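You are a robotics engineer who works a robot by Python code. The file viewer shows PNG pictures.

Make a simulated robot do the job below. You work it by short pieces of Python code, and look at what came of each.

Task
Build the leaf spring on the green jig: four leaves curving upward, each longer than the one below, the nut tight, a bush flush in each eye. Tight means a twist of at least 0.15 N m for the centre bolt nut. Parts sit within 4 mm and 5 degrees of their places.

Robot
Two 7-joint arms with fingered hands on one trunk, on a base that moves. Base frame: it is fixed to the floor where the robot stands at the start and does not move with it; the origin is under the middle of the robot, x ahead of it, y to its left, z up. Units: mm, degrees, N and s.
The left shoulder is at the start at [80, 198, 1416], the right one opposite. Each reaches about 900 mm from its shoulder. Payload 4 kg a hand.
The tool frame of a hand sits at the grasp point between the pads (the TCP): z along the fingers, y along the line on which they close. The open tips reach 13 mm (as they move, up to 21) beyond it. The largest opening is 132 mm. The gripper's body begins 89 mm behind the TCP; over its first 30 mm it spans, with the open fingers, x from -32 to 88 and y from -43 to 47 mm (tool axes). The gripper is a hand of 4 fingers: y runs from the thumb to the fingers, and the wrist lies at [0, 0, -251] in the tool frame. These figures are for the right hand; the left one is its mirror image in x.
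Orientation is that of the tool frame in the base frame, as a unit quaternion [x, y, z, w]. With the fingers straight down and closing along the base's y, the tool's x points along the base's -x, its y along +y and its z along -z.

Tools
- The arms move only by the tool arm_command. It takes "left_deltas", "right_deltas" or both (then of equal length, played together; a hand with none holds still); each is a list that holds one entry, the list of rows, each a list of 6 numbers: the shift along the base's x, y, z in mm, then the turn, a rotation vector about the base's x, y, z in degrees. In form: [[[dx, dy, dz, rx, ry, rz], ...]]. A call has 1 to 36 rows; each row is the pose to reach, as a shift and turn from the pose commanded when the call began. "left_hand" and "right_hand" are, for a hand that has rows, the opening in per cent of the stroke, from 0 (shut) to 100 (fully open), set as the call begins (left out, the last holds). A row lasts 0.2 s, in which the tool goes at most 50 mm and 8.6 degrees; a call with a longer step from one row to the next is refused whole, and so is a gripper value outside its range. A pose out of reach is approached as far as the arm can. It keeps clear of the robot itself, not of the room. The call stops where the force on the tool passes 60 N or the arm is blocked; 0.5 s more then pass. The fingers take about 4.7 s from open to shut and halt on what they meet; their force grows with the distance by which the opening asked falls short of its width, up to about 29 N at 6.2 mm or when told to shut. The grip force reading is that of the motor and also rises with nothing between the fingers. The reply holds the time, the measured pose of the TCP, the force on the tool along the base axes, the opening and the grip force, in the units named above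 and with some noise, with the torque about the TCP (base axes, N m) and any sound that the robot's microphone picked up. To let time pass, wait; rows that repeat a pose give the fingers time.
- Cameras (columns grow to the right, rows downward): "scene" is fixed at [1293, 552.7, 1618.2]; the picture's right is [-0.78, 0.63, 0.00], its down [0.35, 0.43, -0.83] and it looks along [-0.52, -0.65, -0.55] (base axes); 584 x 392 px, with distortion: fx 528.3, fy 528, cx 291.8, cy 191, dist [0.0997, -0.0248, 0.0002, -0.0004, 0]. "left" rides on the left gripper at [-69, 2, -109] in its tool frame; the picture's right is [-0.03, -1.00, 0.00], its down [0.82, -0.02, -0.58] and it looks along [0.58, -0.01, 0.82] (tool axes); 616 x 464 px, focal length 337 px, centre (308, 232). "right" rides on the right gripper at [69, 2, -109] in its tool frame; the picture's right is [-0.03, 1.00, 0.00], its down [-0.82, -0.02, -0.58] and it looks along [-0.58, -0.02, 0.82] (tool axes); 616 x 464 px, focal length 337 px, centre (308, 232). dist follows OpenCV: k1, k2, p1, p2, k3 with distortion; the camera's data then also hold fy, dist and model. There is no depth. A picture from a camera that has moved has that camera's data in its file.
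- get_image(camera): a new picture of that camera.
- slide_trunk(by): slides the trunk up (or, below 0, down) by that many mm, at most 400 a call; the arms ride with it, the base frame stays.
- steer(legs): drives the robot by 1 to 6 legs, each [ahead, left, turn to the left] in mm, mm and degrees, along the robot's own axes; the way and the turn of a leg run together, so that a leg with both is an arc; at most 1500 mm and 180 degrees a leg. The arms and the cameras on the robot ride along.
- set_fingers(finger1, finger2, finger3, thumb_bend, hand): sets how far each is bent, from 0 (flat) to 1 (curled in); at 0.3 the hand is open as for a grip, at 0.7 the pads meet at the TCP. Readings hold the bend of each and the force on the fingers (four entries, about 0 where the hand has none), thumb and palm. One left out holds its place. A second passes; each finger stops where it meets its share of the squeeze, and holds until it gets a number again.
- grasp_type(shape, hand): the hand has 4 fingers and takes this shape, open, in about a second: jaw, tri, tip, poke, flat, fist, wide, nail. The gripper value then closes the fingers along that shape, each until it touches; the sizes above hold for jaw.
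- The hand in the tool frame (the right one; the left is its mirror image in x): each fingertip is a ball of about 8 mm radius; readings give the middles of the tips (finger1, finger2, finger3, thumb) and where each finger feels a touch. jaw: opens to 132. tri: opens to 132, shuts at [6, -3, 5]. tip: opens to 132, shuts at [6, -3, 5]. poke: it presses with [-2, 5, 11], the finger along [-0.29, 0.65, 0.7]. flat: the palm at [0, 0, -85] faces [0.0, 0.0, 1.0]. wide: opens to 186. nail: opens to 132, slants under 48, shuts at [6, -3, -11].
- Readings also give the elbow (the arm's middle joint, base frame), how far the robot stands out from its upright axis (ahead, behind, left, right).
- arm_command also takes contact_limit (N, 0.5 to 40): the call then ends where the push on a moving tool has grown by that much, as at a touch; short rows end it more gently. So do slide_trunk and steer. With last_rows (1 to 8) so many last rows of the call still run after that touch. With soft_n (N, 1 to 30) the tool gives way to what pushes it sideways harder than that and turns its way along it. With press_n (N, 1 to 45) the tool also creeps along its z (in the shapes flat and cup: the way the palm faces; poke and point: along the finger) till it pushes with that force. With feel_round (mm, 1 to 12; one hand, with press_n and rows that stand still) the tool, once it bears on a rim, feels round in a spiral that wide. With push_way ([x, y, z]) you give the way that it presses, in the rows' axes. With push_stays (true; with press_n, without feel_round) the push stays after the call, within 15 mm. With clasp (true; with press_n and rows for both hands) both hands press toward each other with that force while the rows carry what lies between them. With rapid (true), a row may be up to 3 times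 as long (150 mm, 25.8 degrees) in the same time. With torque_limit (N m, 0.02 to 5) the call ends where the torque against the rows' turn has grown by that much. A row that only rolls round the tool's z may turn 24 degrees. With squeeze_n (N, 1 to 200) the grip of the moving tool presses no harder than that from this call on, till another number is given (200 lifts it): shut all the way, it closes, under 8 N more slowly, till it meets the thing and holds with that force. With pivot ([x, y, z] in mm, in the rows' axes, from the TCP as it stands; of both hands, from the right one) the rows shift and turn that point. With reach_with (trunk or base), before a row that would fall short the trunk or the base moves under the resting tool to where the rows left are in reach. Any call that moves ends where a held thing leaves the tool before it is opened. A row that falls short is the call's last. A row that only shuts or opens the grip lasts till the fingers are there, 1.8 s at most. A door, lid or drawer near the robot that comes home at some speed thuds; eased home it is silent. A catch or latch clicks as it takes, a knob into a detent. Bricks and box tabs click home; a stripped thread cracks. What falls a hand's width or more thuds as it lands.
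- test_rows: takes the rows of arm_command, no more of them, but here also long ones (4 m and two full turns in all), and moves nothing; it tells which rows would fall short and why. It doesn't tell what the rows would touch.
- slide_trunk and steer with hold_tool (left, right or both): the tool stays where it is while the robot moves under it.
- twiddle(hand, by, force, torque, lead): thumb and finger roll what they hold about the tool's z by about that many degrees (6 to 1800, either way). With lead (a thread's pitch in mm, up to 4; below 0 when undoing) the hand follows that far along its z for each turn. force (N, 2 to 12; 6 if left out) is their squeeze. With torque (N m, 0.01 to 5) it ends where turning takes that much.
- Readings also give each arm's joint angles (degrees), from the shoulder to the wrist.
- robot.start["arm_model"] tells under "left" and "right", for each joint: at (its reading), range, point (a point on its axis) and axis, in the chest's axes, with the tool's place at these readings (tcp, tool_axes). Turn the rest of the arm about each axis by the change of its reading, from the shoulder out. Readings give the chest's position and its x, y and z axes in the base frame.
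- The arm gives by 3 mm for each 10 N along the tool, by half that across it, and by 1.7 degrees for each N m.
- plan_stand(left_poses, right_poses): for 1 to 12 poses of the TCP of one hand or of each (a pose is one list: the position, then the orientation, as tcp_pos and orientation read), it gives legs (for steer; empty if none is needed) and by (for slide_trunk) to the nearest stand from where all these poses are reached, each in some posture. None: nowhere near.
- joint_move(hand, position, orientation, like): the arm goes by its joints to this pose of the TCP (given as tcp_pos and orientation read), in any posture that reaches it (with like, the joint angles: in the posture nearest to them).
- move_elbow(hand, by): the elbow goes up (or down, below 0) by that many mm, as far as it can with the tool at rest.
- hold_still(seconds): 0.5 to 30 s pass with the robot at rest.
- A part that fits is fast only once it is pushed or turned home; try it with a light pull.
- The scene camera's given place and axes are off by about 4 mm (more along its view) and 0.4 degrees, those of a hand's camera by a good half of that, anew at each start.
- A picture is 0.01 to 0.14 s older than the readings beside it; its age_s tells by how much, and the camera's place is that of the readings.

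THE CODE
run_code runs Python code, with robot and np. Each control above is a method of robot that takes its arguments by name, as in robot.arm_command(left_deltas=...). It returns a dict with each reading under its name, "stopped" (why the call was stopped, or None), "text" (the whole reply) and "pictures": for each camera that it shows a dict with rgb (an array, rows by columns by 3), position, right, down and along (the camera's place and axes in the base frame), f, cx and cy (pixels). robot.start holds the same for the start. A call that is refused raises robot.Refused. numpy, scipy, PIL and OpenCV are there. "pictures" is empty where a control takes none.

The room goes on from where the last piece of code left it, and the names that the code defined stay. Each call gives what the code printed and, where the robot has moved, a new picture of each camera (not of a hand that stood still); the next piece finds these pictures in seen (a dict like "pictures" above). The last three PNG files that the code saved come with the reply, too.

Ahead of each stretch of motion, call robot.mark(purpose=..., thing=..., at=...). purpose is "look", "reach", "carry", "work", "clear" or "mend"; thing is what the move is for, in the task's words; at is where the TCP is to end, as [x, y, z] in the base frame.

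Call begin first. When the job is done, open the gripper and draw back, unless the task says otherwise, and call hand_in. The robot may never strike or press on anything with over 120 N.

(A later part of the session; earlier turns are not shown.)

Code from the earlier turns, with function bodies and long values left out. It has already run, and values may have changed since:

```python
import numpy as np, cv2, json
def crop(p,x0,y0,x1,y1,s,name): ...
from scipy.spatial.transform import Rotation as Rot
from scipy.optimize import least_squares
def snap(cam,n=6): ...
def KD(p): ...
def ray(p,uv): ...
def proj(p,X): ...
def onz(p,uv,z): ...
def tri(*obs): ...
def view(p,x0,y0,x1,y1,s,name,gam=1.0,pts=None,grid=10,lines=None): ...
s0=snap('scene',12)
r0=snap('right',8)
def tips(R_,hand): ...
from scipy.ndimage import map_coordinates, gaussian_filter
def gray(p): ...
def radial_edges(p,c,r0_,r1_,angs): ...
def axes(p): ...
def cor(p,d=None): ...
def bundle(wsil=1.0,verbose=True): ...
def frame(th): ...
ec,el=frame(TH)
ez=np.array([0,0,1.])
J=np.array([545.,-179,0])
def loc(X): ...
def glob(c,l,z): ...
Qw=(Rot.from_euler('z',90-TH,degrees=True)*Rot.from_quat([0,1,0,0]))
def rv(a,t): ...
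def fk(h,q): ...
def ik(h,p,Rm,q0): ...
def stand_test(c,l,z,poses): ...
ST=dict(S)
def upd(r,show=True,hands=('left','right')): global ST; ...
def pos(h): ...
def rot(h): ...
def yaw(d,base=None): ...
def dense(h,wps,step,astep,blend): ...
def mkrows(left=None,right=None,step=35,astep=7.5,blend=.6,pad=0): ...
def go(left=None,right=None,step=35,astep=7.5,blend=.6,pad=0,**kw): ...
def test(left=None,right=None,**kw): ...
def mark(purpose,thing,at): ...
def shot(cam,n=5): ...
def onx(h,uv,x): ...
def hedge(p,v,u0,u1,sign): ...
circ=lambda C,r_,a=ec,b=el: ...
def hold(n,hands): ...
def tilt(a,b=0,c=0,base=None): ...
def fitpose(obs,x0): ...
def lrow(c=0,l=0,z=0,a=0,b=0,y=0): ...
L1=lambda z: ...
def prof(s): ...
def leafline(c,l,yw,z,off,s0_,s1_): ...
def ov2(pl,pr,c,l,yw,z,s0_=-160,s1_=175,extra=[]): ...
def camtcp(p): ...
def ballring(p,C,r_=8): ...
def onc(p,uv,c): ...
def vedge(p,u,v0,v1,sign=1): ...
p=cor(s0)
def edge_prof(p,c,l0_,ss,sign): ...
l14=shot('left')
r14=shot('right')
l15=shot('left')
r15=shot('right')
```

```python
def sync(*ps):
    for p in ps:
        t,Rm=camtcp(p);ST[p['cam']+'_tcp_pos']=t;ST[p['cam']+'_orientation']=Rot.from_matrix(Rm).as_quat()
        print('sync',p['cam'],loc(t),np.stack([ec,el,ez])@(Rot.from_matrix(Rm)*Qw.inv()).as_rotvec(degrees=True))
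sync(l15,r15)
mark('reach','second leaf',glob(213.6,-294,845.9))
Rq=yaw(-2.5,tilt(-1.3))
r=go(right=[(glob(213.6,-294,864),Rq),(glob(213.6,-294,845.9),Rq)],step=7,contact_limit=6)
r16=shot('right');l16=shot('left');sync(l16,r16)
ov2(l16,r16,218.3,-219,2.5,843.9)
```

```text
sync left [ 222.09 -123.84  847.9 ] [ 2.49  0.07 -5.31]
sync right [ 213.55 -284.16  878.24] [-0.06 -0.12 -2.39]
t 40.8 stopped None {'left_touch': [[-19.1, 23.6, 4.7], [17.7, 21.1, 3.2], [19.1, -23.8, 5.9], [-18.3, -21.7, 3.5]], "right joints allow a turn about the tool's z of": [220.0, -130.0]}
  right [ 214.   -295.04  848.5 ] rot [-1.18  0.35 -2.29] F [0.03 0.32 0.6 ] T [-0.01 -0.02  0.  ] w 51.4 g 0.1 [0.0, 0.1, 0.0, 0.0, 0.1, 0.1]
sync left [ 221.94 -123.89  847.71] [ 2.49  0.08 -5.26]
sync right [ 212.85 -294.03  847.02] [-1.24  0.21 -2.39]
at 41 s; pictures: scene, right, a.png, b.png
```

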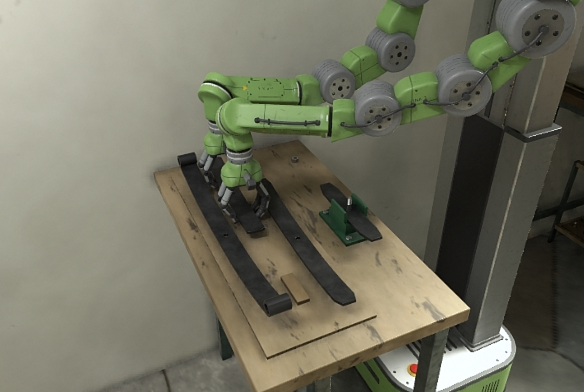

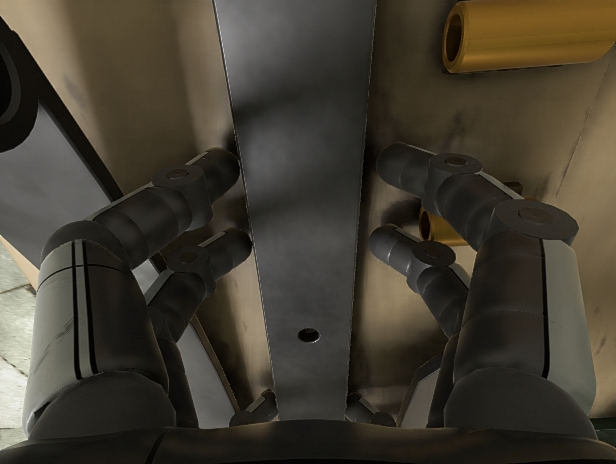

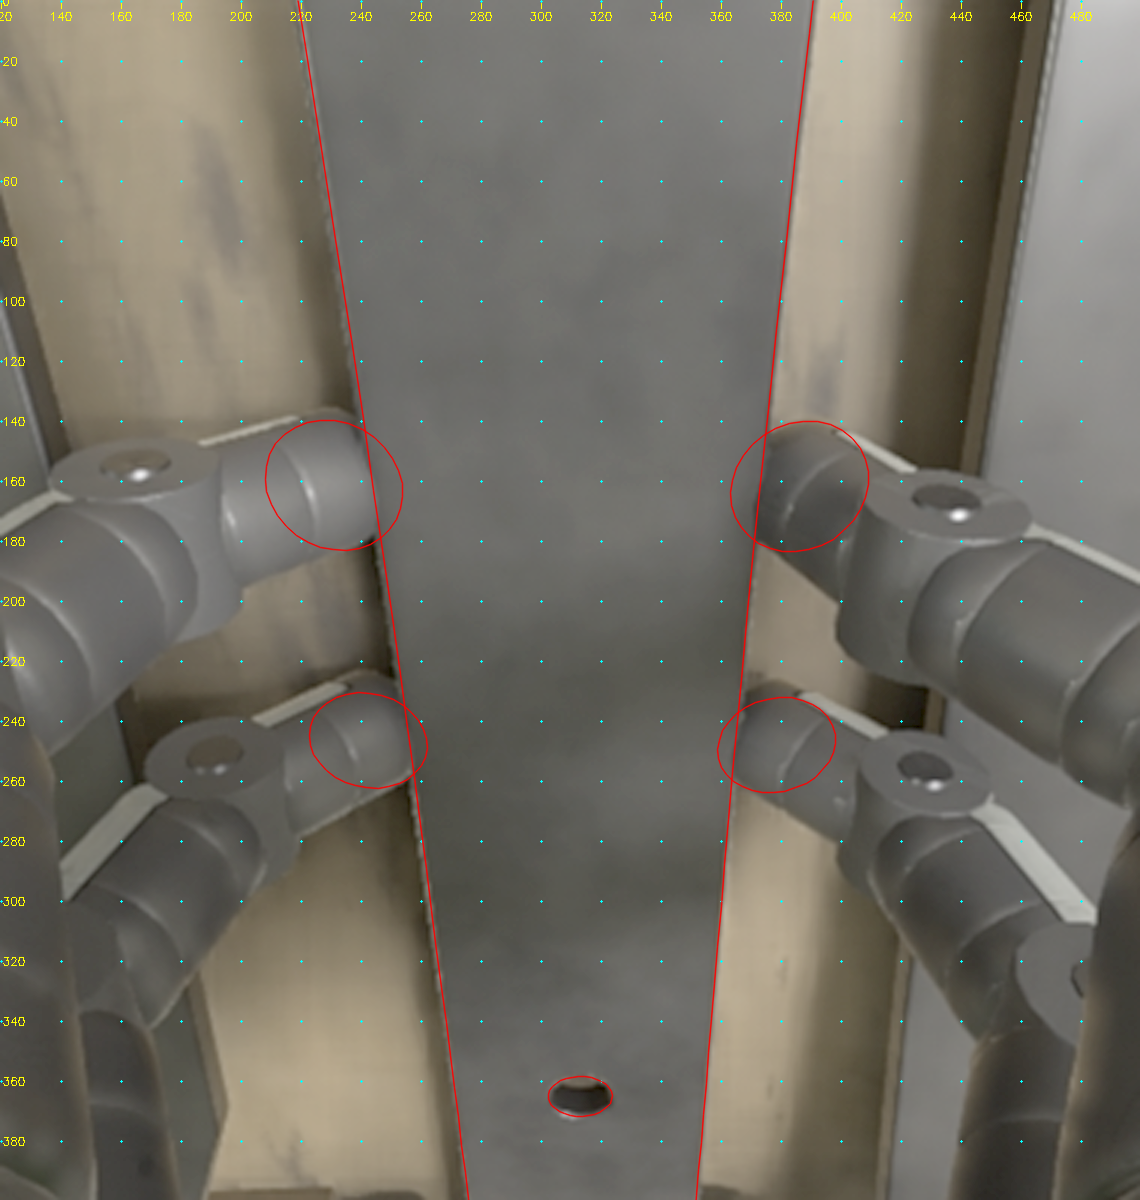

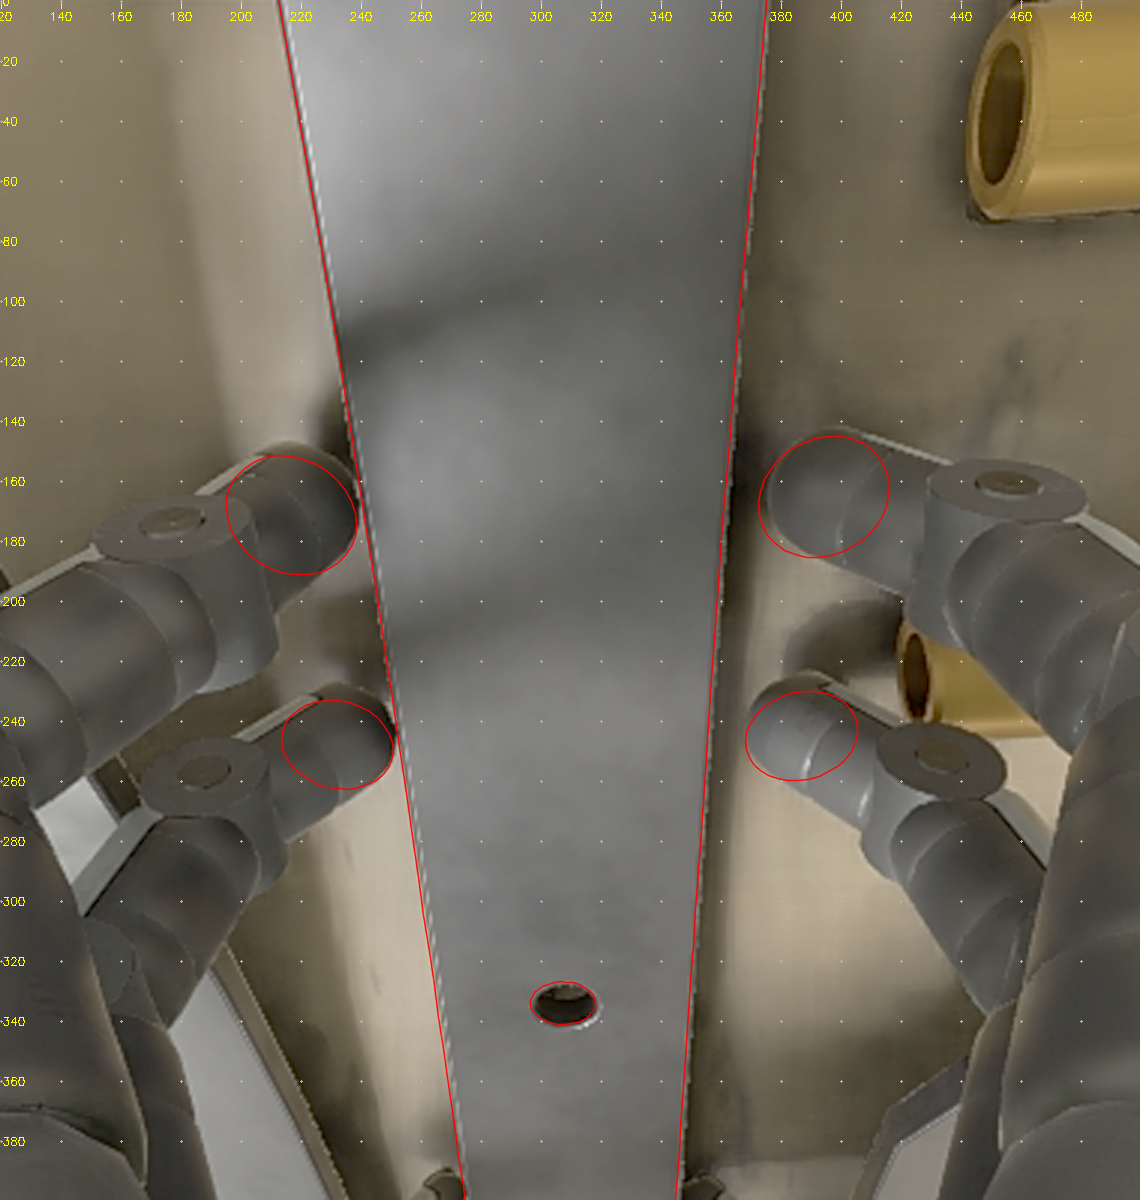

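```python
r=upd(robot.arm_command(left_deltas=[[lrow(0,0,-1.2,0,0,1.2)]*5],right_deltas=[[lrow(1.2,0,-1.4)]*5],left_hand=27,right_hand=27,squeeze_n=20));print(ST['left_fingertips'],ST['right_fingertips'])
l17=shot('left',2);r17=shot('right',2);sync(l17,r17)
def ff(h): return np.array(ST[h+'_finger forces'])[[0,1,2,4]]
if r['stopped'] is None and min(ff('left').min(),ff('right').min())>8:
    mark('carry','second leaf',glob(1.5,-74,872))
    rows=[lrow(z=z) for z in(3,9,16,22,25)]
    r=upd(robot.arm_command(left_deltas=[rows],right_deltas=[rows]));print(ST['left_fingertips'],ST['right_fingertips'])
    l18=shot('left',2);r18=shot('right',2);sync(l18,r18)
    ov2(l18,r18,218.3,-219,2.5,843.9+24)
```

```text
t 41.9 stopped None {'left_mean force': [0.92, 0.94, 0.0], 'left_touch': [[-18.5, 23.7, 4.3], [18.1, 22.0, 3.5], [19.1, -23.3, 5.0], [-19.1, -22.4, 4.2]], 'right_mean force': [0.94, -0.53, 0.53], 'right_touch': [[18.0, 21.5, 5.1], [-17.3, 21.6, 5.1], [-18.2, -22.7, 4.4], [18.3, -23.3, 5.0]], "left joints allow a turn about the tool's z of": [160.0, -180.0], "right joints allow a turn about the tool's z of": [220.0, -130.0]}
  left [ 222.14 -125.95  847.9 ] rot [ 2.65 -0.34 -4.42] F [1.2  0.59 0.7 ] T [ 0.02 -0.01  0.04] w 42.0 g 19.8 [16.3, 16.3, 17.2, 0.0, 16.0, 0.0]
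  right [ 214.27 -294.46  845.3 ] rot [-1.16  0.19 -2.29] F [ 0.84 -0.52  0.3 ] T [-0.03 -0.07  0.  ] w 41.4 g 19.6 [16.6, 16.6, 17.3, 0.0, 16.9, 0.1]
[[-17.7, 27.5, 4.2], [18.6, 26.5, 3.1], [18.1, -27.9, 5.2], [-19.2, -26.8, 4.0]] [[18.9, 26.9, 4.2], [-17.9, 28.1, 4.9], [-18.1, -27.8, 5.0], [17.2, -28.2, 5.3]]
sync left [ 221.5  -124.71  847.88] [ 2.51 -0.17 -4.36]
sync right [ 214.9  -295.85  843.62] [-1.24  0.14 -2.42]
t 43.2 stopped None {'left_touch': [[-19.1, 23.4, 3.5], [19.1, 22.2, 3.6], [18.2, -23.2, 5.5], [-18.9, -21.8, 3.8]], 'right_touch': [[17.8, 22.2, 4.7], [-17.4, 22.1, 5.3], [-18.5, -23.3, 5.2], [17.5, -22.6, 4.7]], "left joints allow a turn about the tool's z of": [160.0, -190.0], "right joints allow a turn about the tool's z of": [230.0, -130.0]}
  left [ 222.09 -125.75  871.4 ] rot [ 2.47 -0.2  -4.26] F [ 0.06 -0.7  -3.3 ] T [0.02 0.   0.02] w 41.4 g 20.1 [16.3, 16.4, 17.1, 0.0, 15.6, 0.0]
  right [ 214.61 -294.58  871.1 ] rot [-1.31  0.01 -2.29] F [-0.31  0.85 -3.9 ] T [-0.03 -0.01 -0.03] w 41.4 g 20.3 [16.9, 17.0, 17.4, 0.0, 16.5, 0.0]
[[-17.7, 27.5, 4.2], [18.6, 26.5, 3.1], [18.1, -27.9, 5.2], [-19.2, -26.8, 4.0]] [[18.9, 26.9, 4.2], [-17.9, 28.1, 4.9], [-18.1, -27.8, 5.0], [17.2, -28.2, 5.3]]
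sync left [ 221.95 -125.36  872.3 ] [ 2.4  -0.18 -4.25]
sync right [ 214.56 -296.04  869.9 ] [-1.35 -0.05 -2.45]
at 43 s; pictures: scene, right, left, a.png, b.png
```

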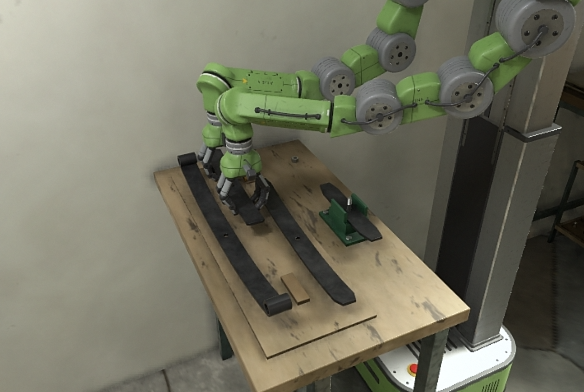

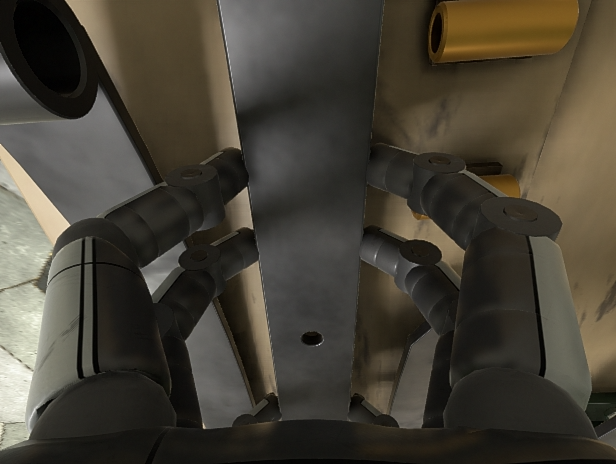

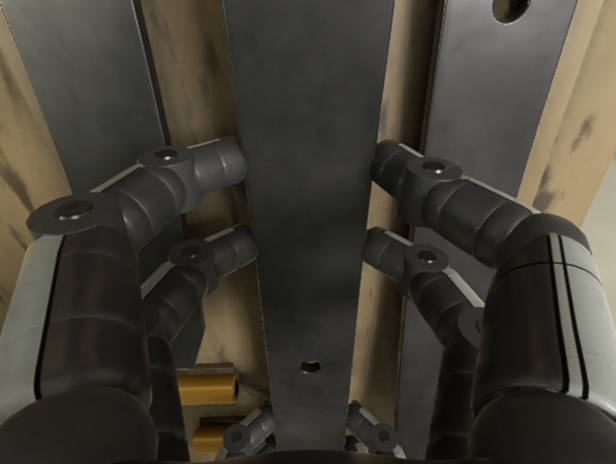

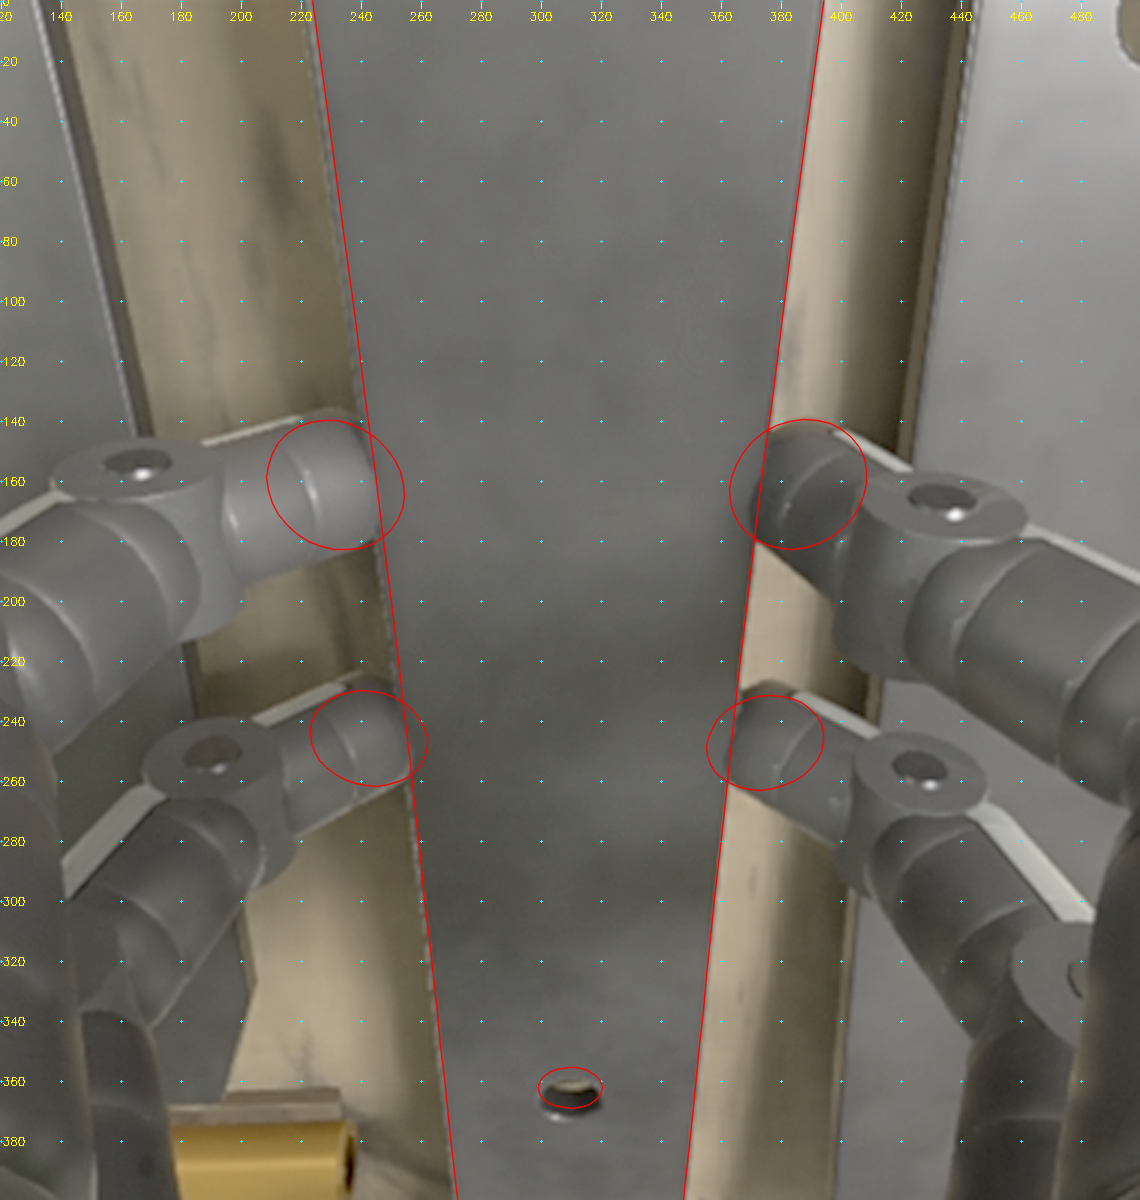

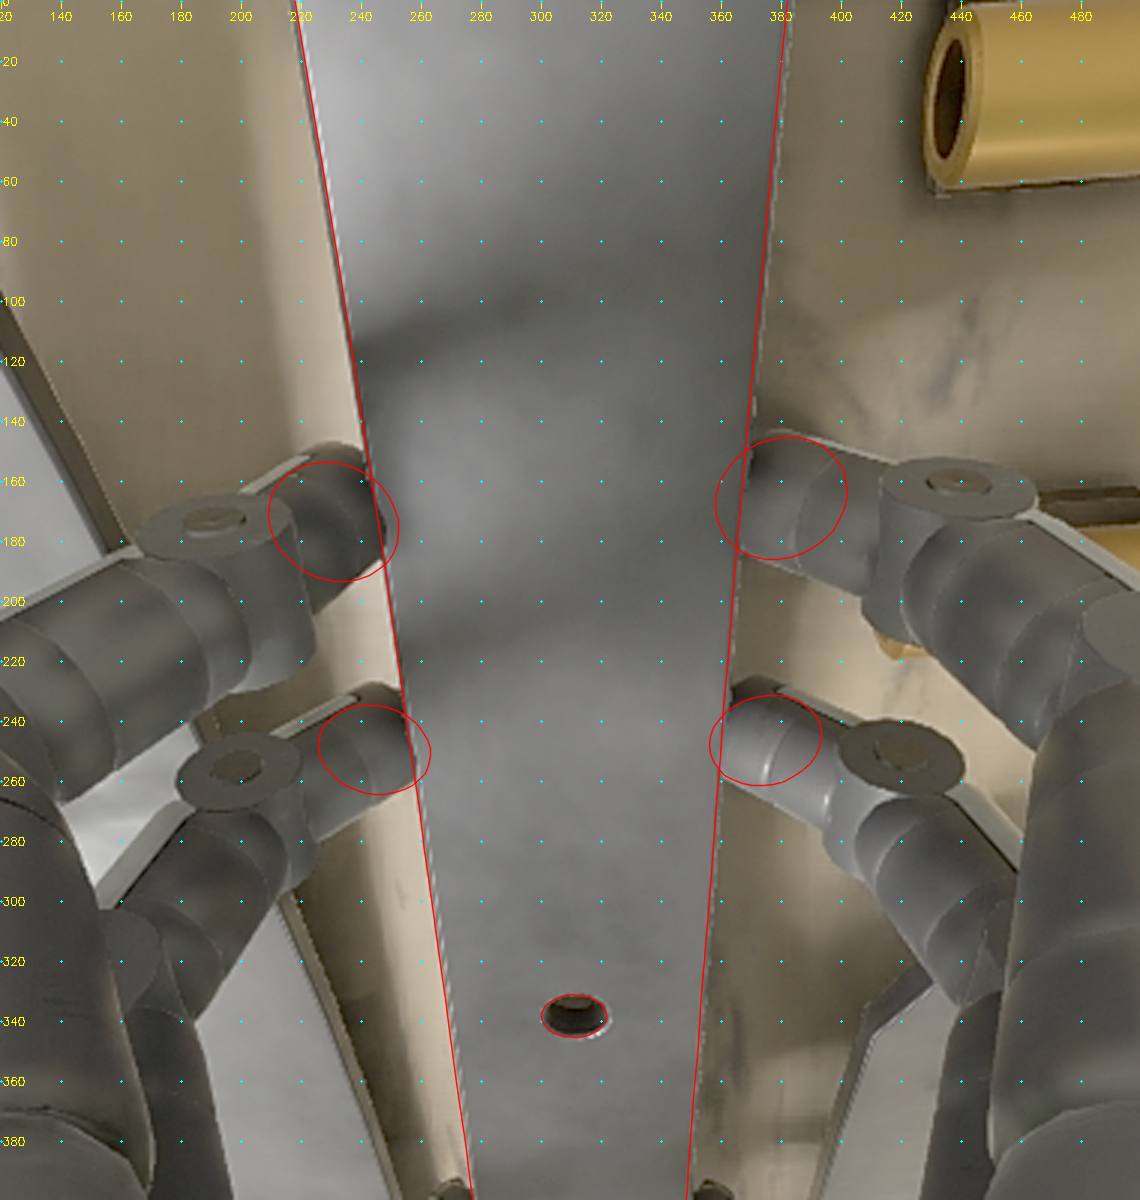

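```python
def rigid(H0,wps):
    out={}
    for h in('left','right'):
        out[h]=[]
        for H,(a,b,c) in wps:
            Rd=Rot.from_rotvec(a*ec+b*el+c*ez,degrees=True);out[h].append((H+Rd.apply(pos(h)-H0),Rd*rot(h)))
    return out
W=rigid(glob(218.3,-219.8,868.7),[(glob(214,-217,900),(0,0,0)),(glob(130,-120,922),(0,0,1)),(glob(1.3,1.4,918),(0,0,2.3))])
t=robot.test_rows(**mkrows(**W,step=18,blend=1))['text'];print(t)
if t.startswith('every'):
    r=go(**W,step=18,blend=1)
    l19=shot('left',3);r19=shot('right',3);sync(l19,r19)
    ov2(l19,r19,1.3,1.4,.2,918,extra=[circ(glob(1.3,1.4,902.7),5)])
```

```text
every row is in reach
left fingertips at the last pose, as now bent (base frame): [[545.0, -61.0, 917.0], [537.0, -96.0, 916.0], [590.0, -111.0, 915.0], [599.0, -75.0, 918.0]]
right fingertips at the last pose, as now bent (base frame): [[498.0, -262.0, 916.0], [506.0, -227.0, 915.0], [560.0, -240.0, 915.0], [551.0, -275.0, 916.0]]
t 48.5 stopped None {'left_touch': [[-18.6, 23.5, 4.9], [18.0, 22.5, 3.8], [19.0, -22.4, 5.3], [-17.1, -21.1, 4.0]], 'right_touch': [[18.4, 22.5, 4.4], [-18.5, 21.5, 4.9], [-18.3, -23.5, 4.7], [16.8, -23.6, 4.6]], "left joints allow a turn about the tool's z of": [130.0, -230.0], "right joints allow a turn about the tool's z of": [210.0, -150.0]}
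  left [ -0.25  95.13 920.9 ] rot [ 2.36  0.03 -1.97] F [ 0.92 -0.4  -4.1 ] T [-0.02  0.01  0.22] w 41.7 g 19.8 [17.3, 15.7, 18.7, 0.0, 16.2, 0.0]
  right [ -0.43 -73.71 919.7 ] rot [-1.42  0.24 -0.09] F [-0.57 -0.65 -5.3 ] T [-0.04  0.01  0.04] w 41.2 g 20.1 [17.4, 18.2, 17.0, 0.0, 16.9, 0.1]
sync left [  0.87  95.66 921.4 ] [ 2.5  -0.11 -2.  ]
sync right [ -0.62 -73.88 921.58] [-1.36  0.31  0.06]
at 49 s; pictures: scene, right, left, a.png, b.png
```

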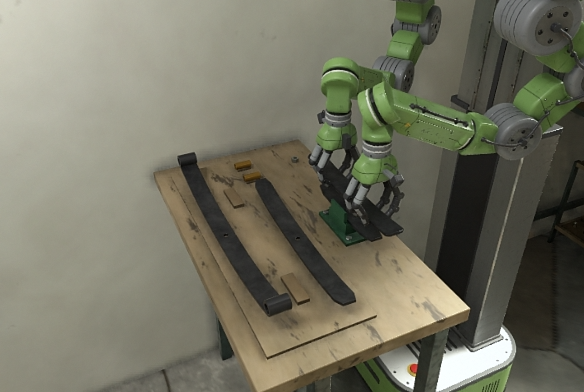

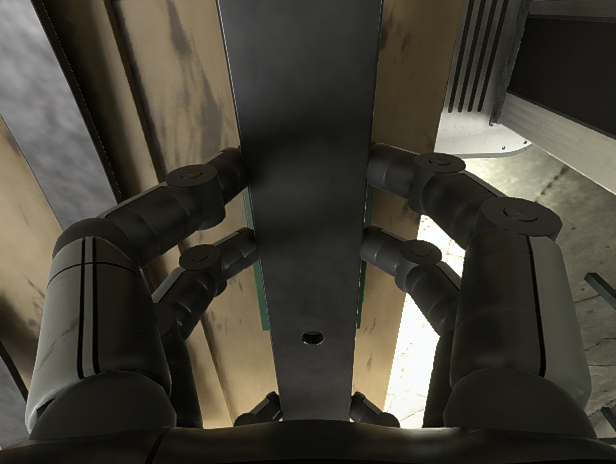

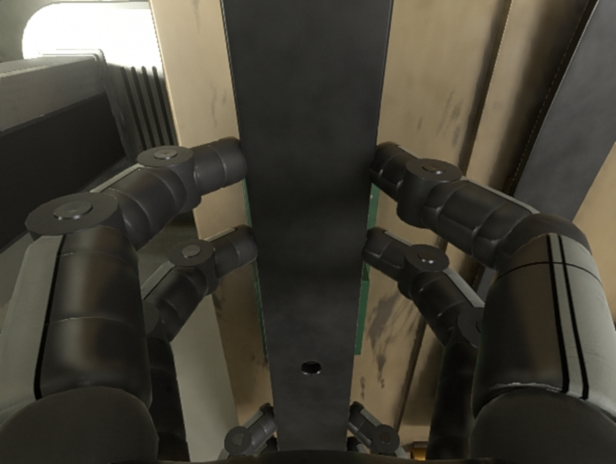

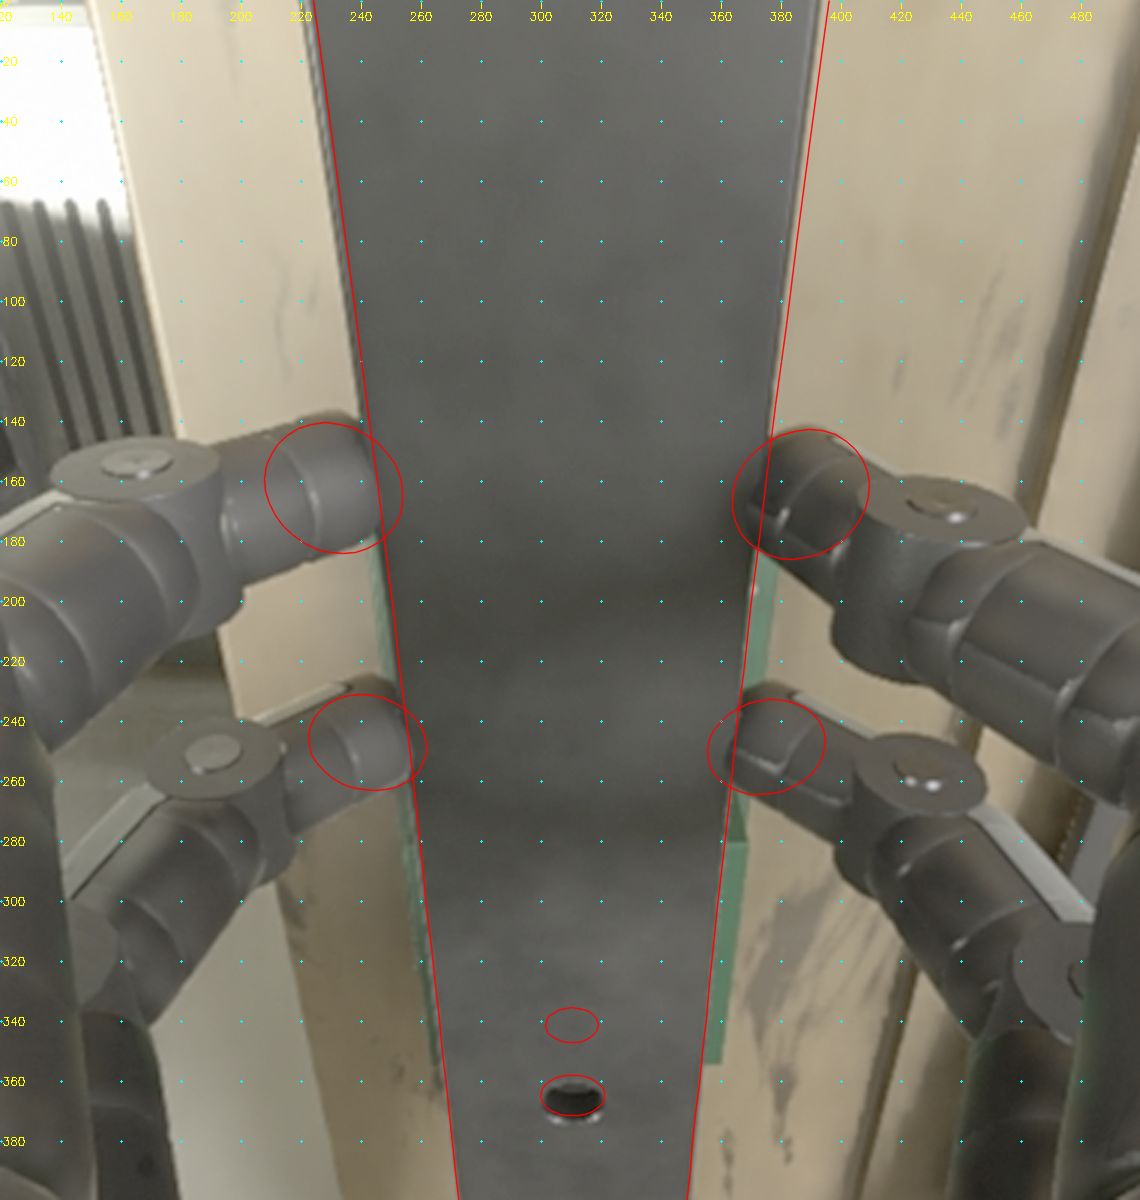

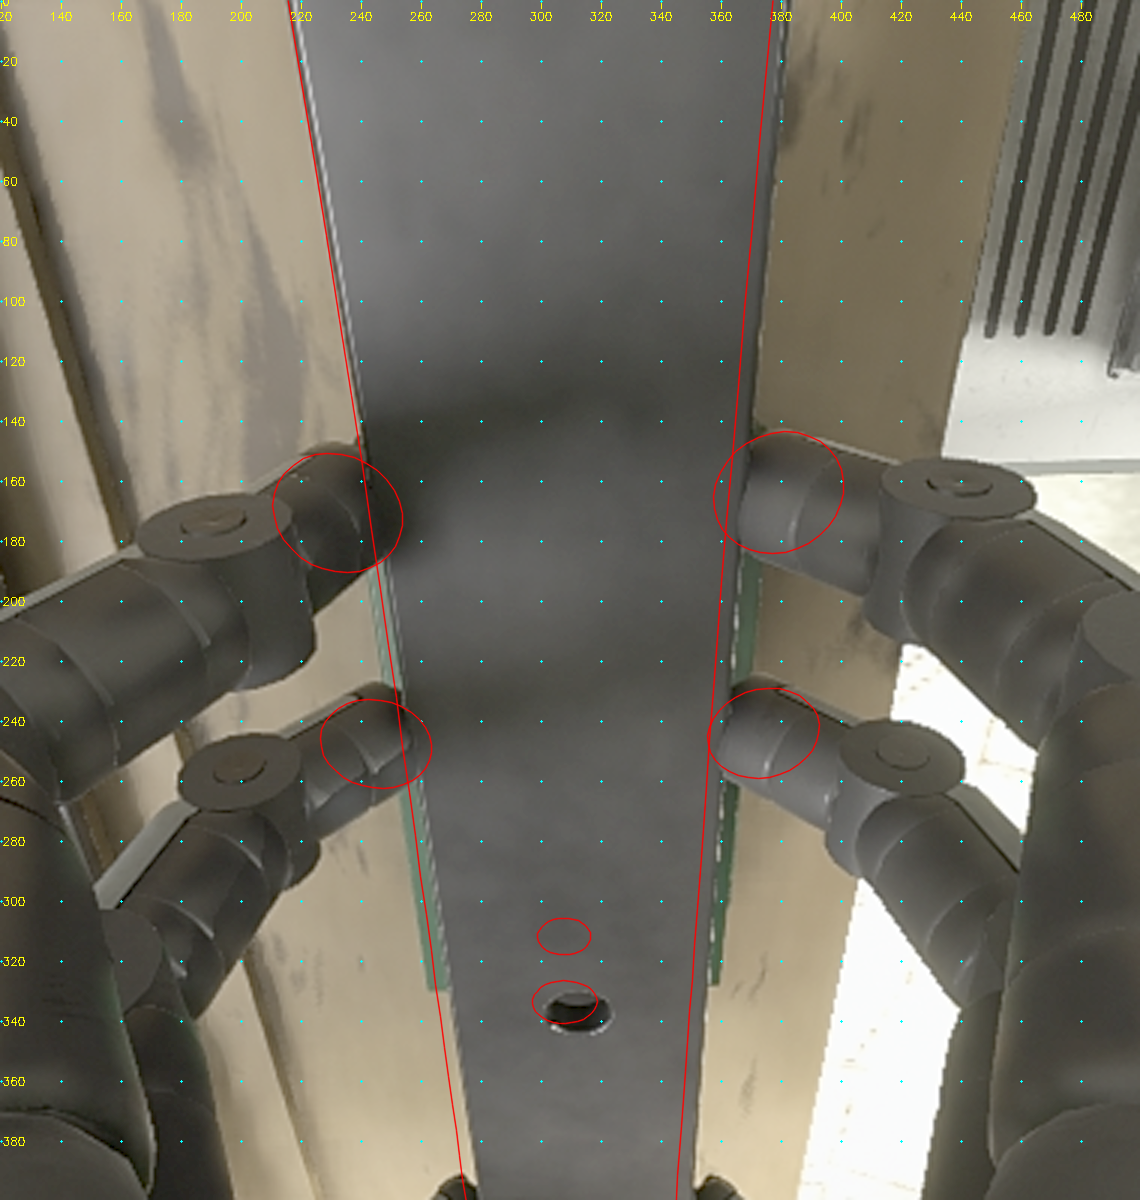

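```python
BOLT=np.array([1.3,1.4])
CK={k:glob(BOLT[0]+a*32.1,BOLT[1]+b*31.7,886.6) for k,(a,b) in dict(A=(1,1),B=(-1,1),C=(1,-1),D=(-1,-1)).items()}
def zoomjig(pl,pr):
    a=proj(cor(pl),glob(*BOLT,895)).astype(int);view(cor(pl),a[0]-70,a[1]-65,a[0]+70,a[1]+60,9,'a.png',.5,pts=list(CK.values()))
    a=proj(cor(pr),glob(*BOLT,895)).astype(int);view(cor(pr),a[0]-70,a[1]-65,a[0]+70,a[1]+60,9,'b.png',.5,pts=list(CK.values()))
zoomjig(l19,r19)
```

```text
at 49 s; pictures: a.png, b.png
```

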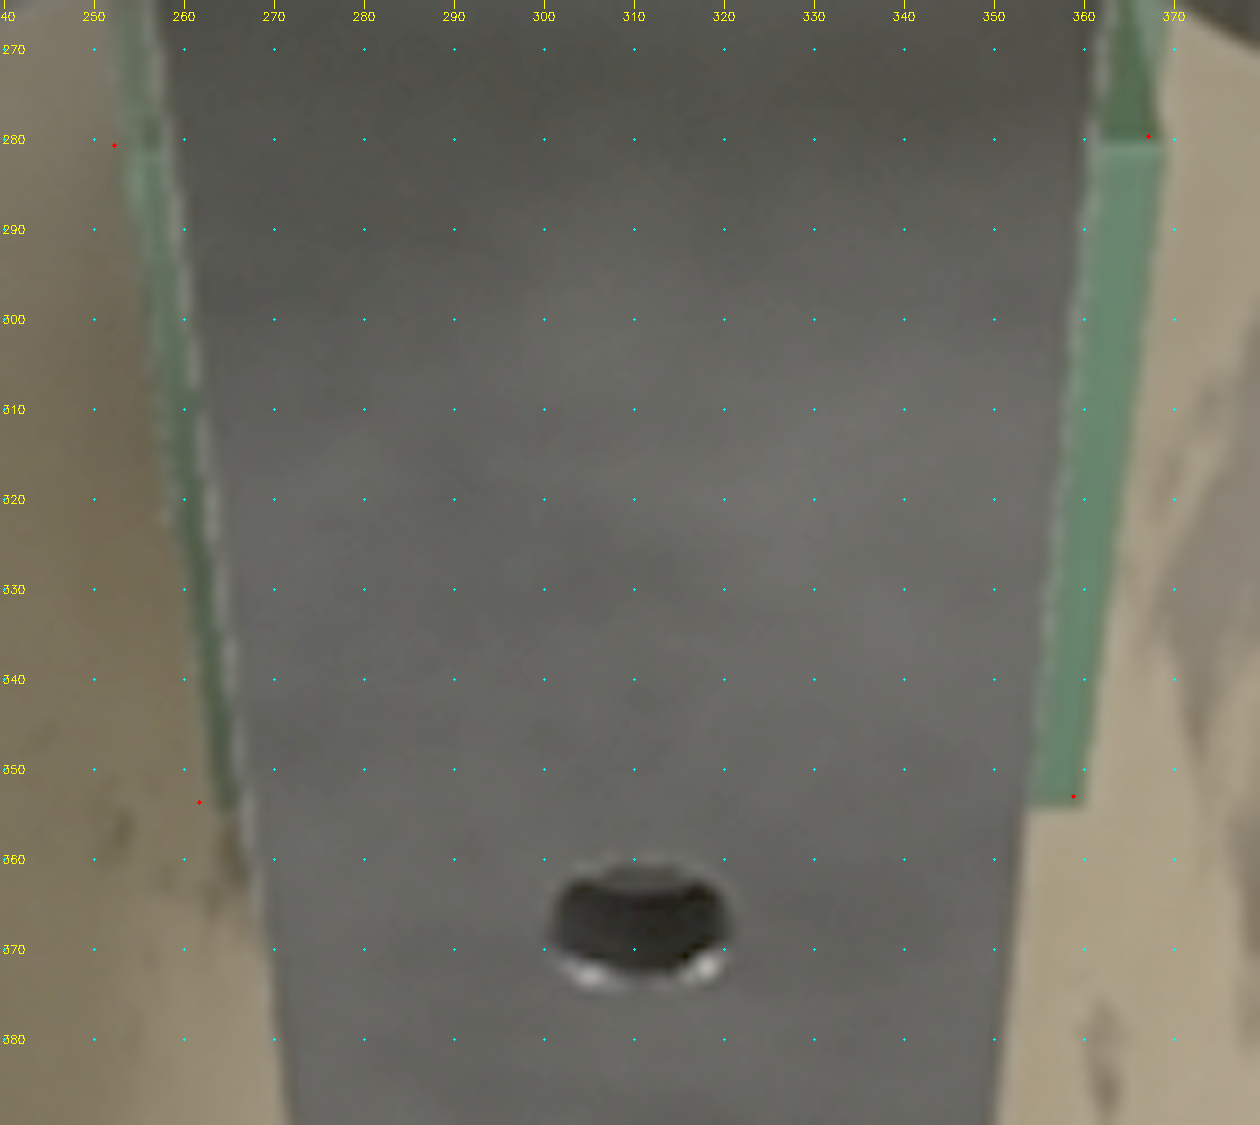

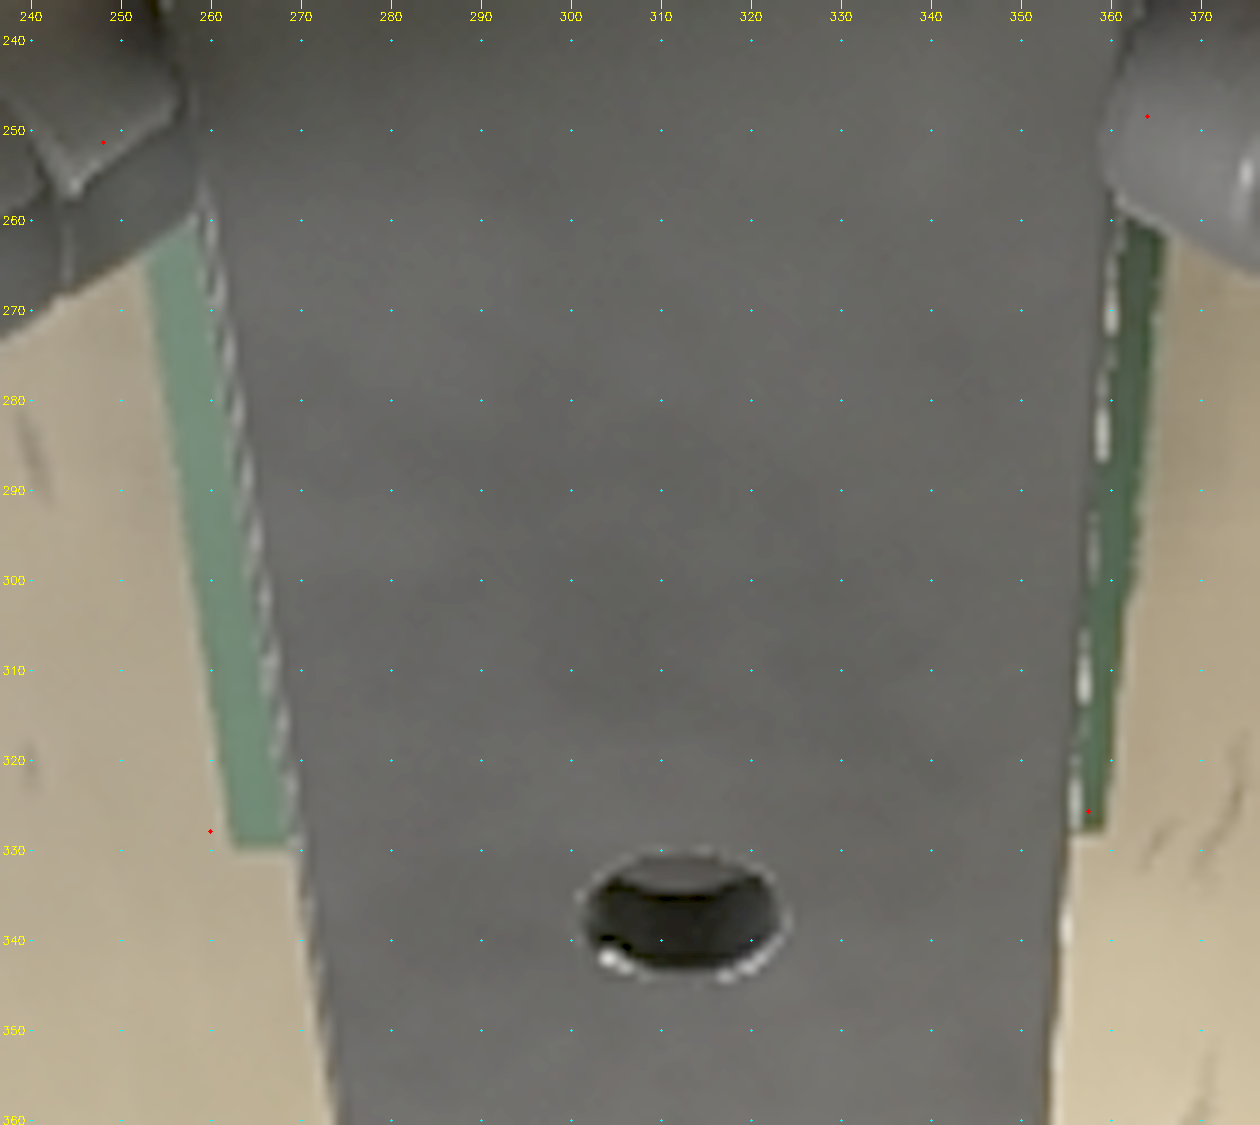

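```python
def refit(p,obs,sz=.8):
    q=cor(p)
    def f(x):
        w=dict(q);w['position']=q['position']+x;return np.r_[np.concatenate([(proj(w,X)-uv)/.4 for X,uv in obs]),x/[1,1,sz]]
    o=least_squares(f,np.zeros(3));w=dict(q);w['position']=q['position']+o.x;print('shift',np.stack([ec,el,ez])@o.x,(o.fun[:-3]*.4).round(1));return w
pl=refit(l19,[(CK['A'],(369,280.3)),(CK['B'],(253.3,281.3)),(CK['C'],(359.8,354.2)),(CK['D'],(263,354.7))])
pr=refit(r19,[(CK['A'],(262.3,330)),(CK['B'],(359.2,328))])
X,e=tri((pl,(310.7,366.8)),(pr,(312.6,337.2)));print(loc(X),e)
for p_,uvs in((pl,[(222,2),(393,2),(259,285),(361.5,285),(271,385),(350.5,385)]),(pr,[(217,2),(383,2),(260.5,270),(361,270),(273,355),(353.3,355)])):
    o=[]
    for uv in uvs:
        Y=onz(p_,uv,X[2]);Y=onz(p_,uv,X[2]+prof(loc(Y)[1]));o.append(loc(Y)[:2])
    o=np.array(o);print((o[::2]+o[1::2])/2,o[::2,0]-o[1::2,0])
```

```text
shift [-0.79 -0.08 -0.77] [-0.3  0.2  0.2  0.1  0.3 -0.4 -0.3 -0.1]
shift [ 1.3  -1.49 -0.55] [-0.3  0.   0.1 -0.2]
[  0.37   1.46 918.57] [array([-0.6,  0. ]), array([-0.6,  0. ])]
[[  0.44 160.54]
 [  0.71  58.71]
 [  0.64 -14.73]] [-43.64 -44.7  -44.06]
[[   1.09 -144.87]
 [   0.09  -44.95]
 [  -0.01   16.53]] [45.34 45.33 44.41]
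at 49 s; pictures: none, as the robot has not moved
```

```python
rows=[lrow(.6,0,-3)]+[lrow(.9,0,-z) for z in [7,10,13,17,22,27,32,37,41,44,46.5,48.5]]
r=upd(robot.arm_command(left_deltas=[rows],right_deltas=[rows],contact_limit=5))
l20=shot('left',3);r20=shot('right',3);sync(l20,r20);zoomjig(l20,r20)
```

```text
t 51.7 stopped stopped in row 13 (left hand): the force on the tool changed by as much as was asked; the commanded pose now lies on the row's line, as far along as the tool got {'left_touch': [[-18.5, 23.7, 3.6], [18.0, 21.6, 5.0], [18.7, -22.8, 5.0], [-17.8, -21.2, 3.3]], 'right_touch': [[17.3, 22.1, 4.8], [-18.2, 21.5, 4.7], [-17.9, -23.2, 4.5], [17.8, -22.5, 4.6]], "left joints allow a turn about the tool's z of": [140.0, -230.0], "right joints allow a turn about the tool's z of": [210.0, -160.0], 'stopped in row 13 (left hand)': "the force on the tool changed by as much as was asked; the commanded pose now lies on the row's line, as far along as the tool got"}
  left [  2.29  95.22 874.9 ] rot [ 2.36  0.03 -2.13] F [ 0.84  1.23 -3.6 ] T [0.   0.   0.21] w 41.7 g 19.9 [17.7, 16.3, 18.9, 0.0, 16.3, 0.0]
  right [  1.35 -72.97 875.3 ] rot [-1.33  0.17 -0.09] F [-1.32 -3.5  -3.8 ] T [-0.01  0.02  0.  ] w 41.2 g 19.8 [17.4, 18.1, 17.4, 0.1, 16.5, 0.1]
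sync left [  3.01  95.79 875.81] [ 2.57 -0.14 -1.98]
sync right [  1.27 -74.74 874.66] [-1.29  0.23 -0.15]
at 52 s; pictures: scene, right, left, a.png, b.png
```

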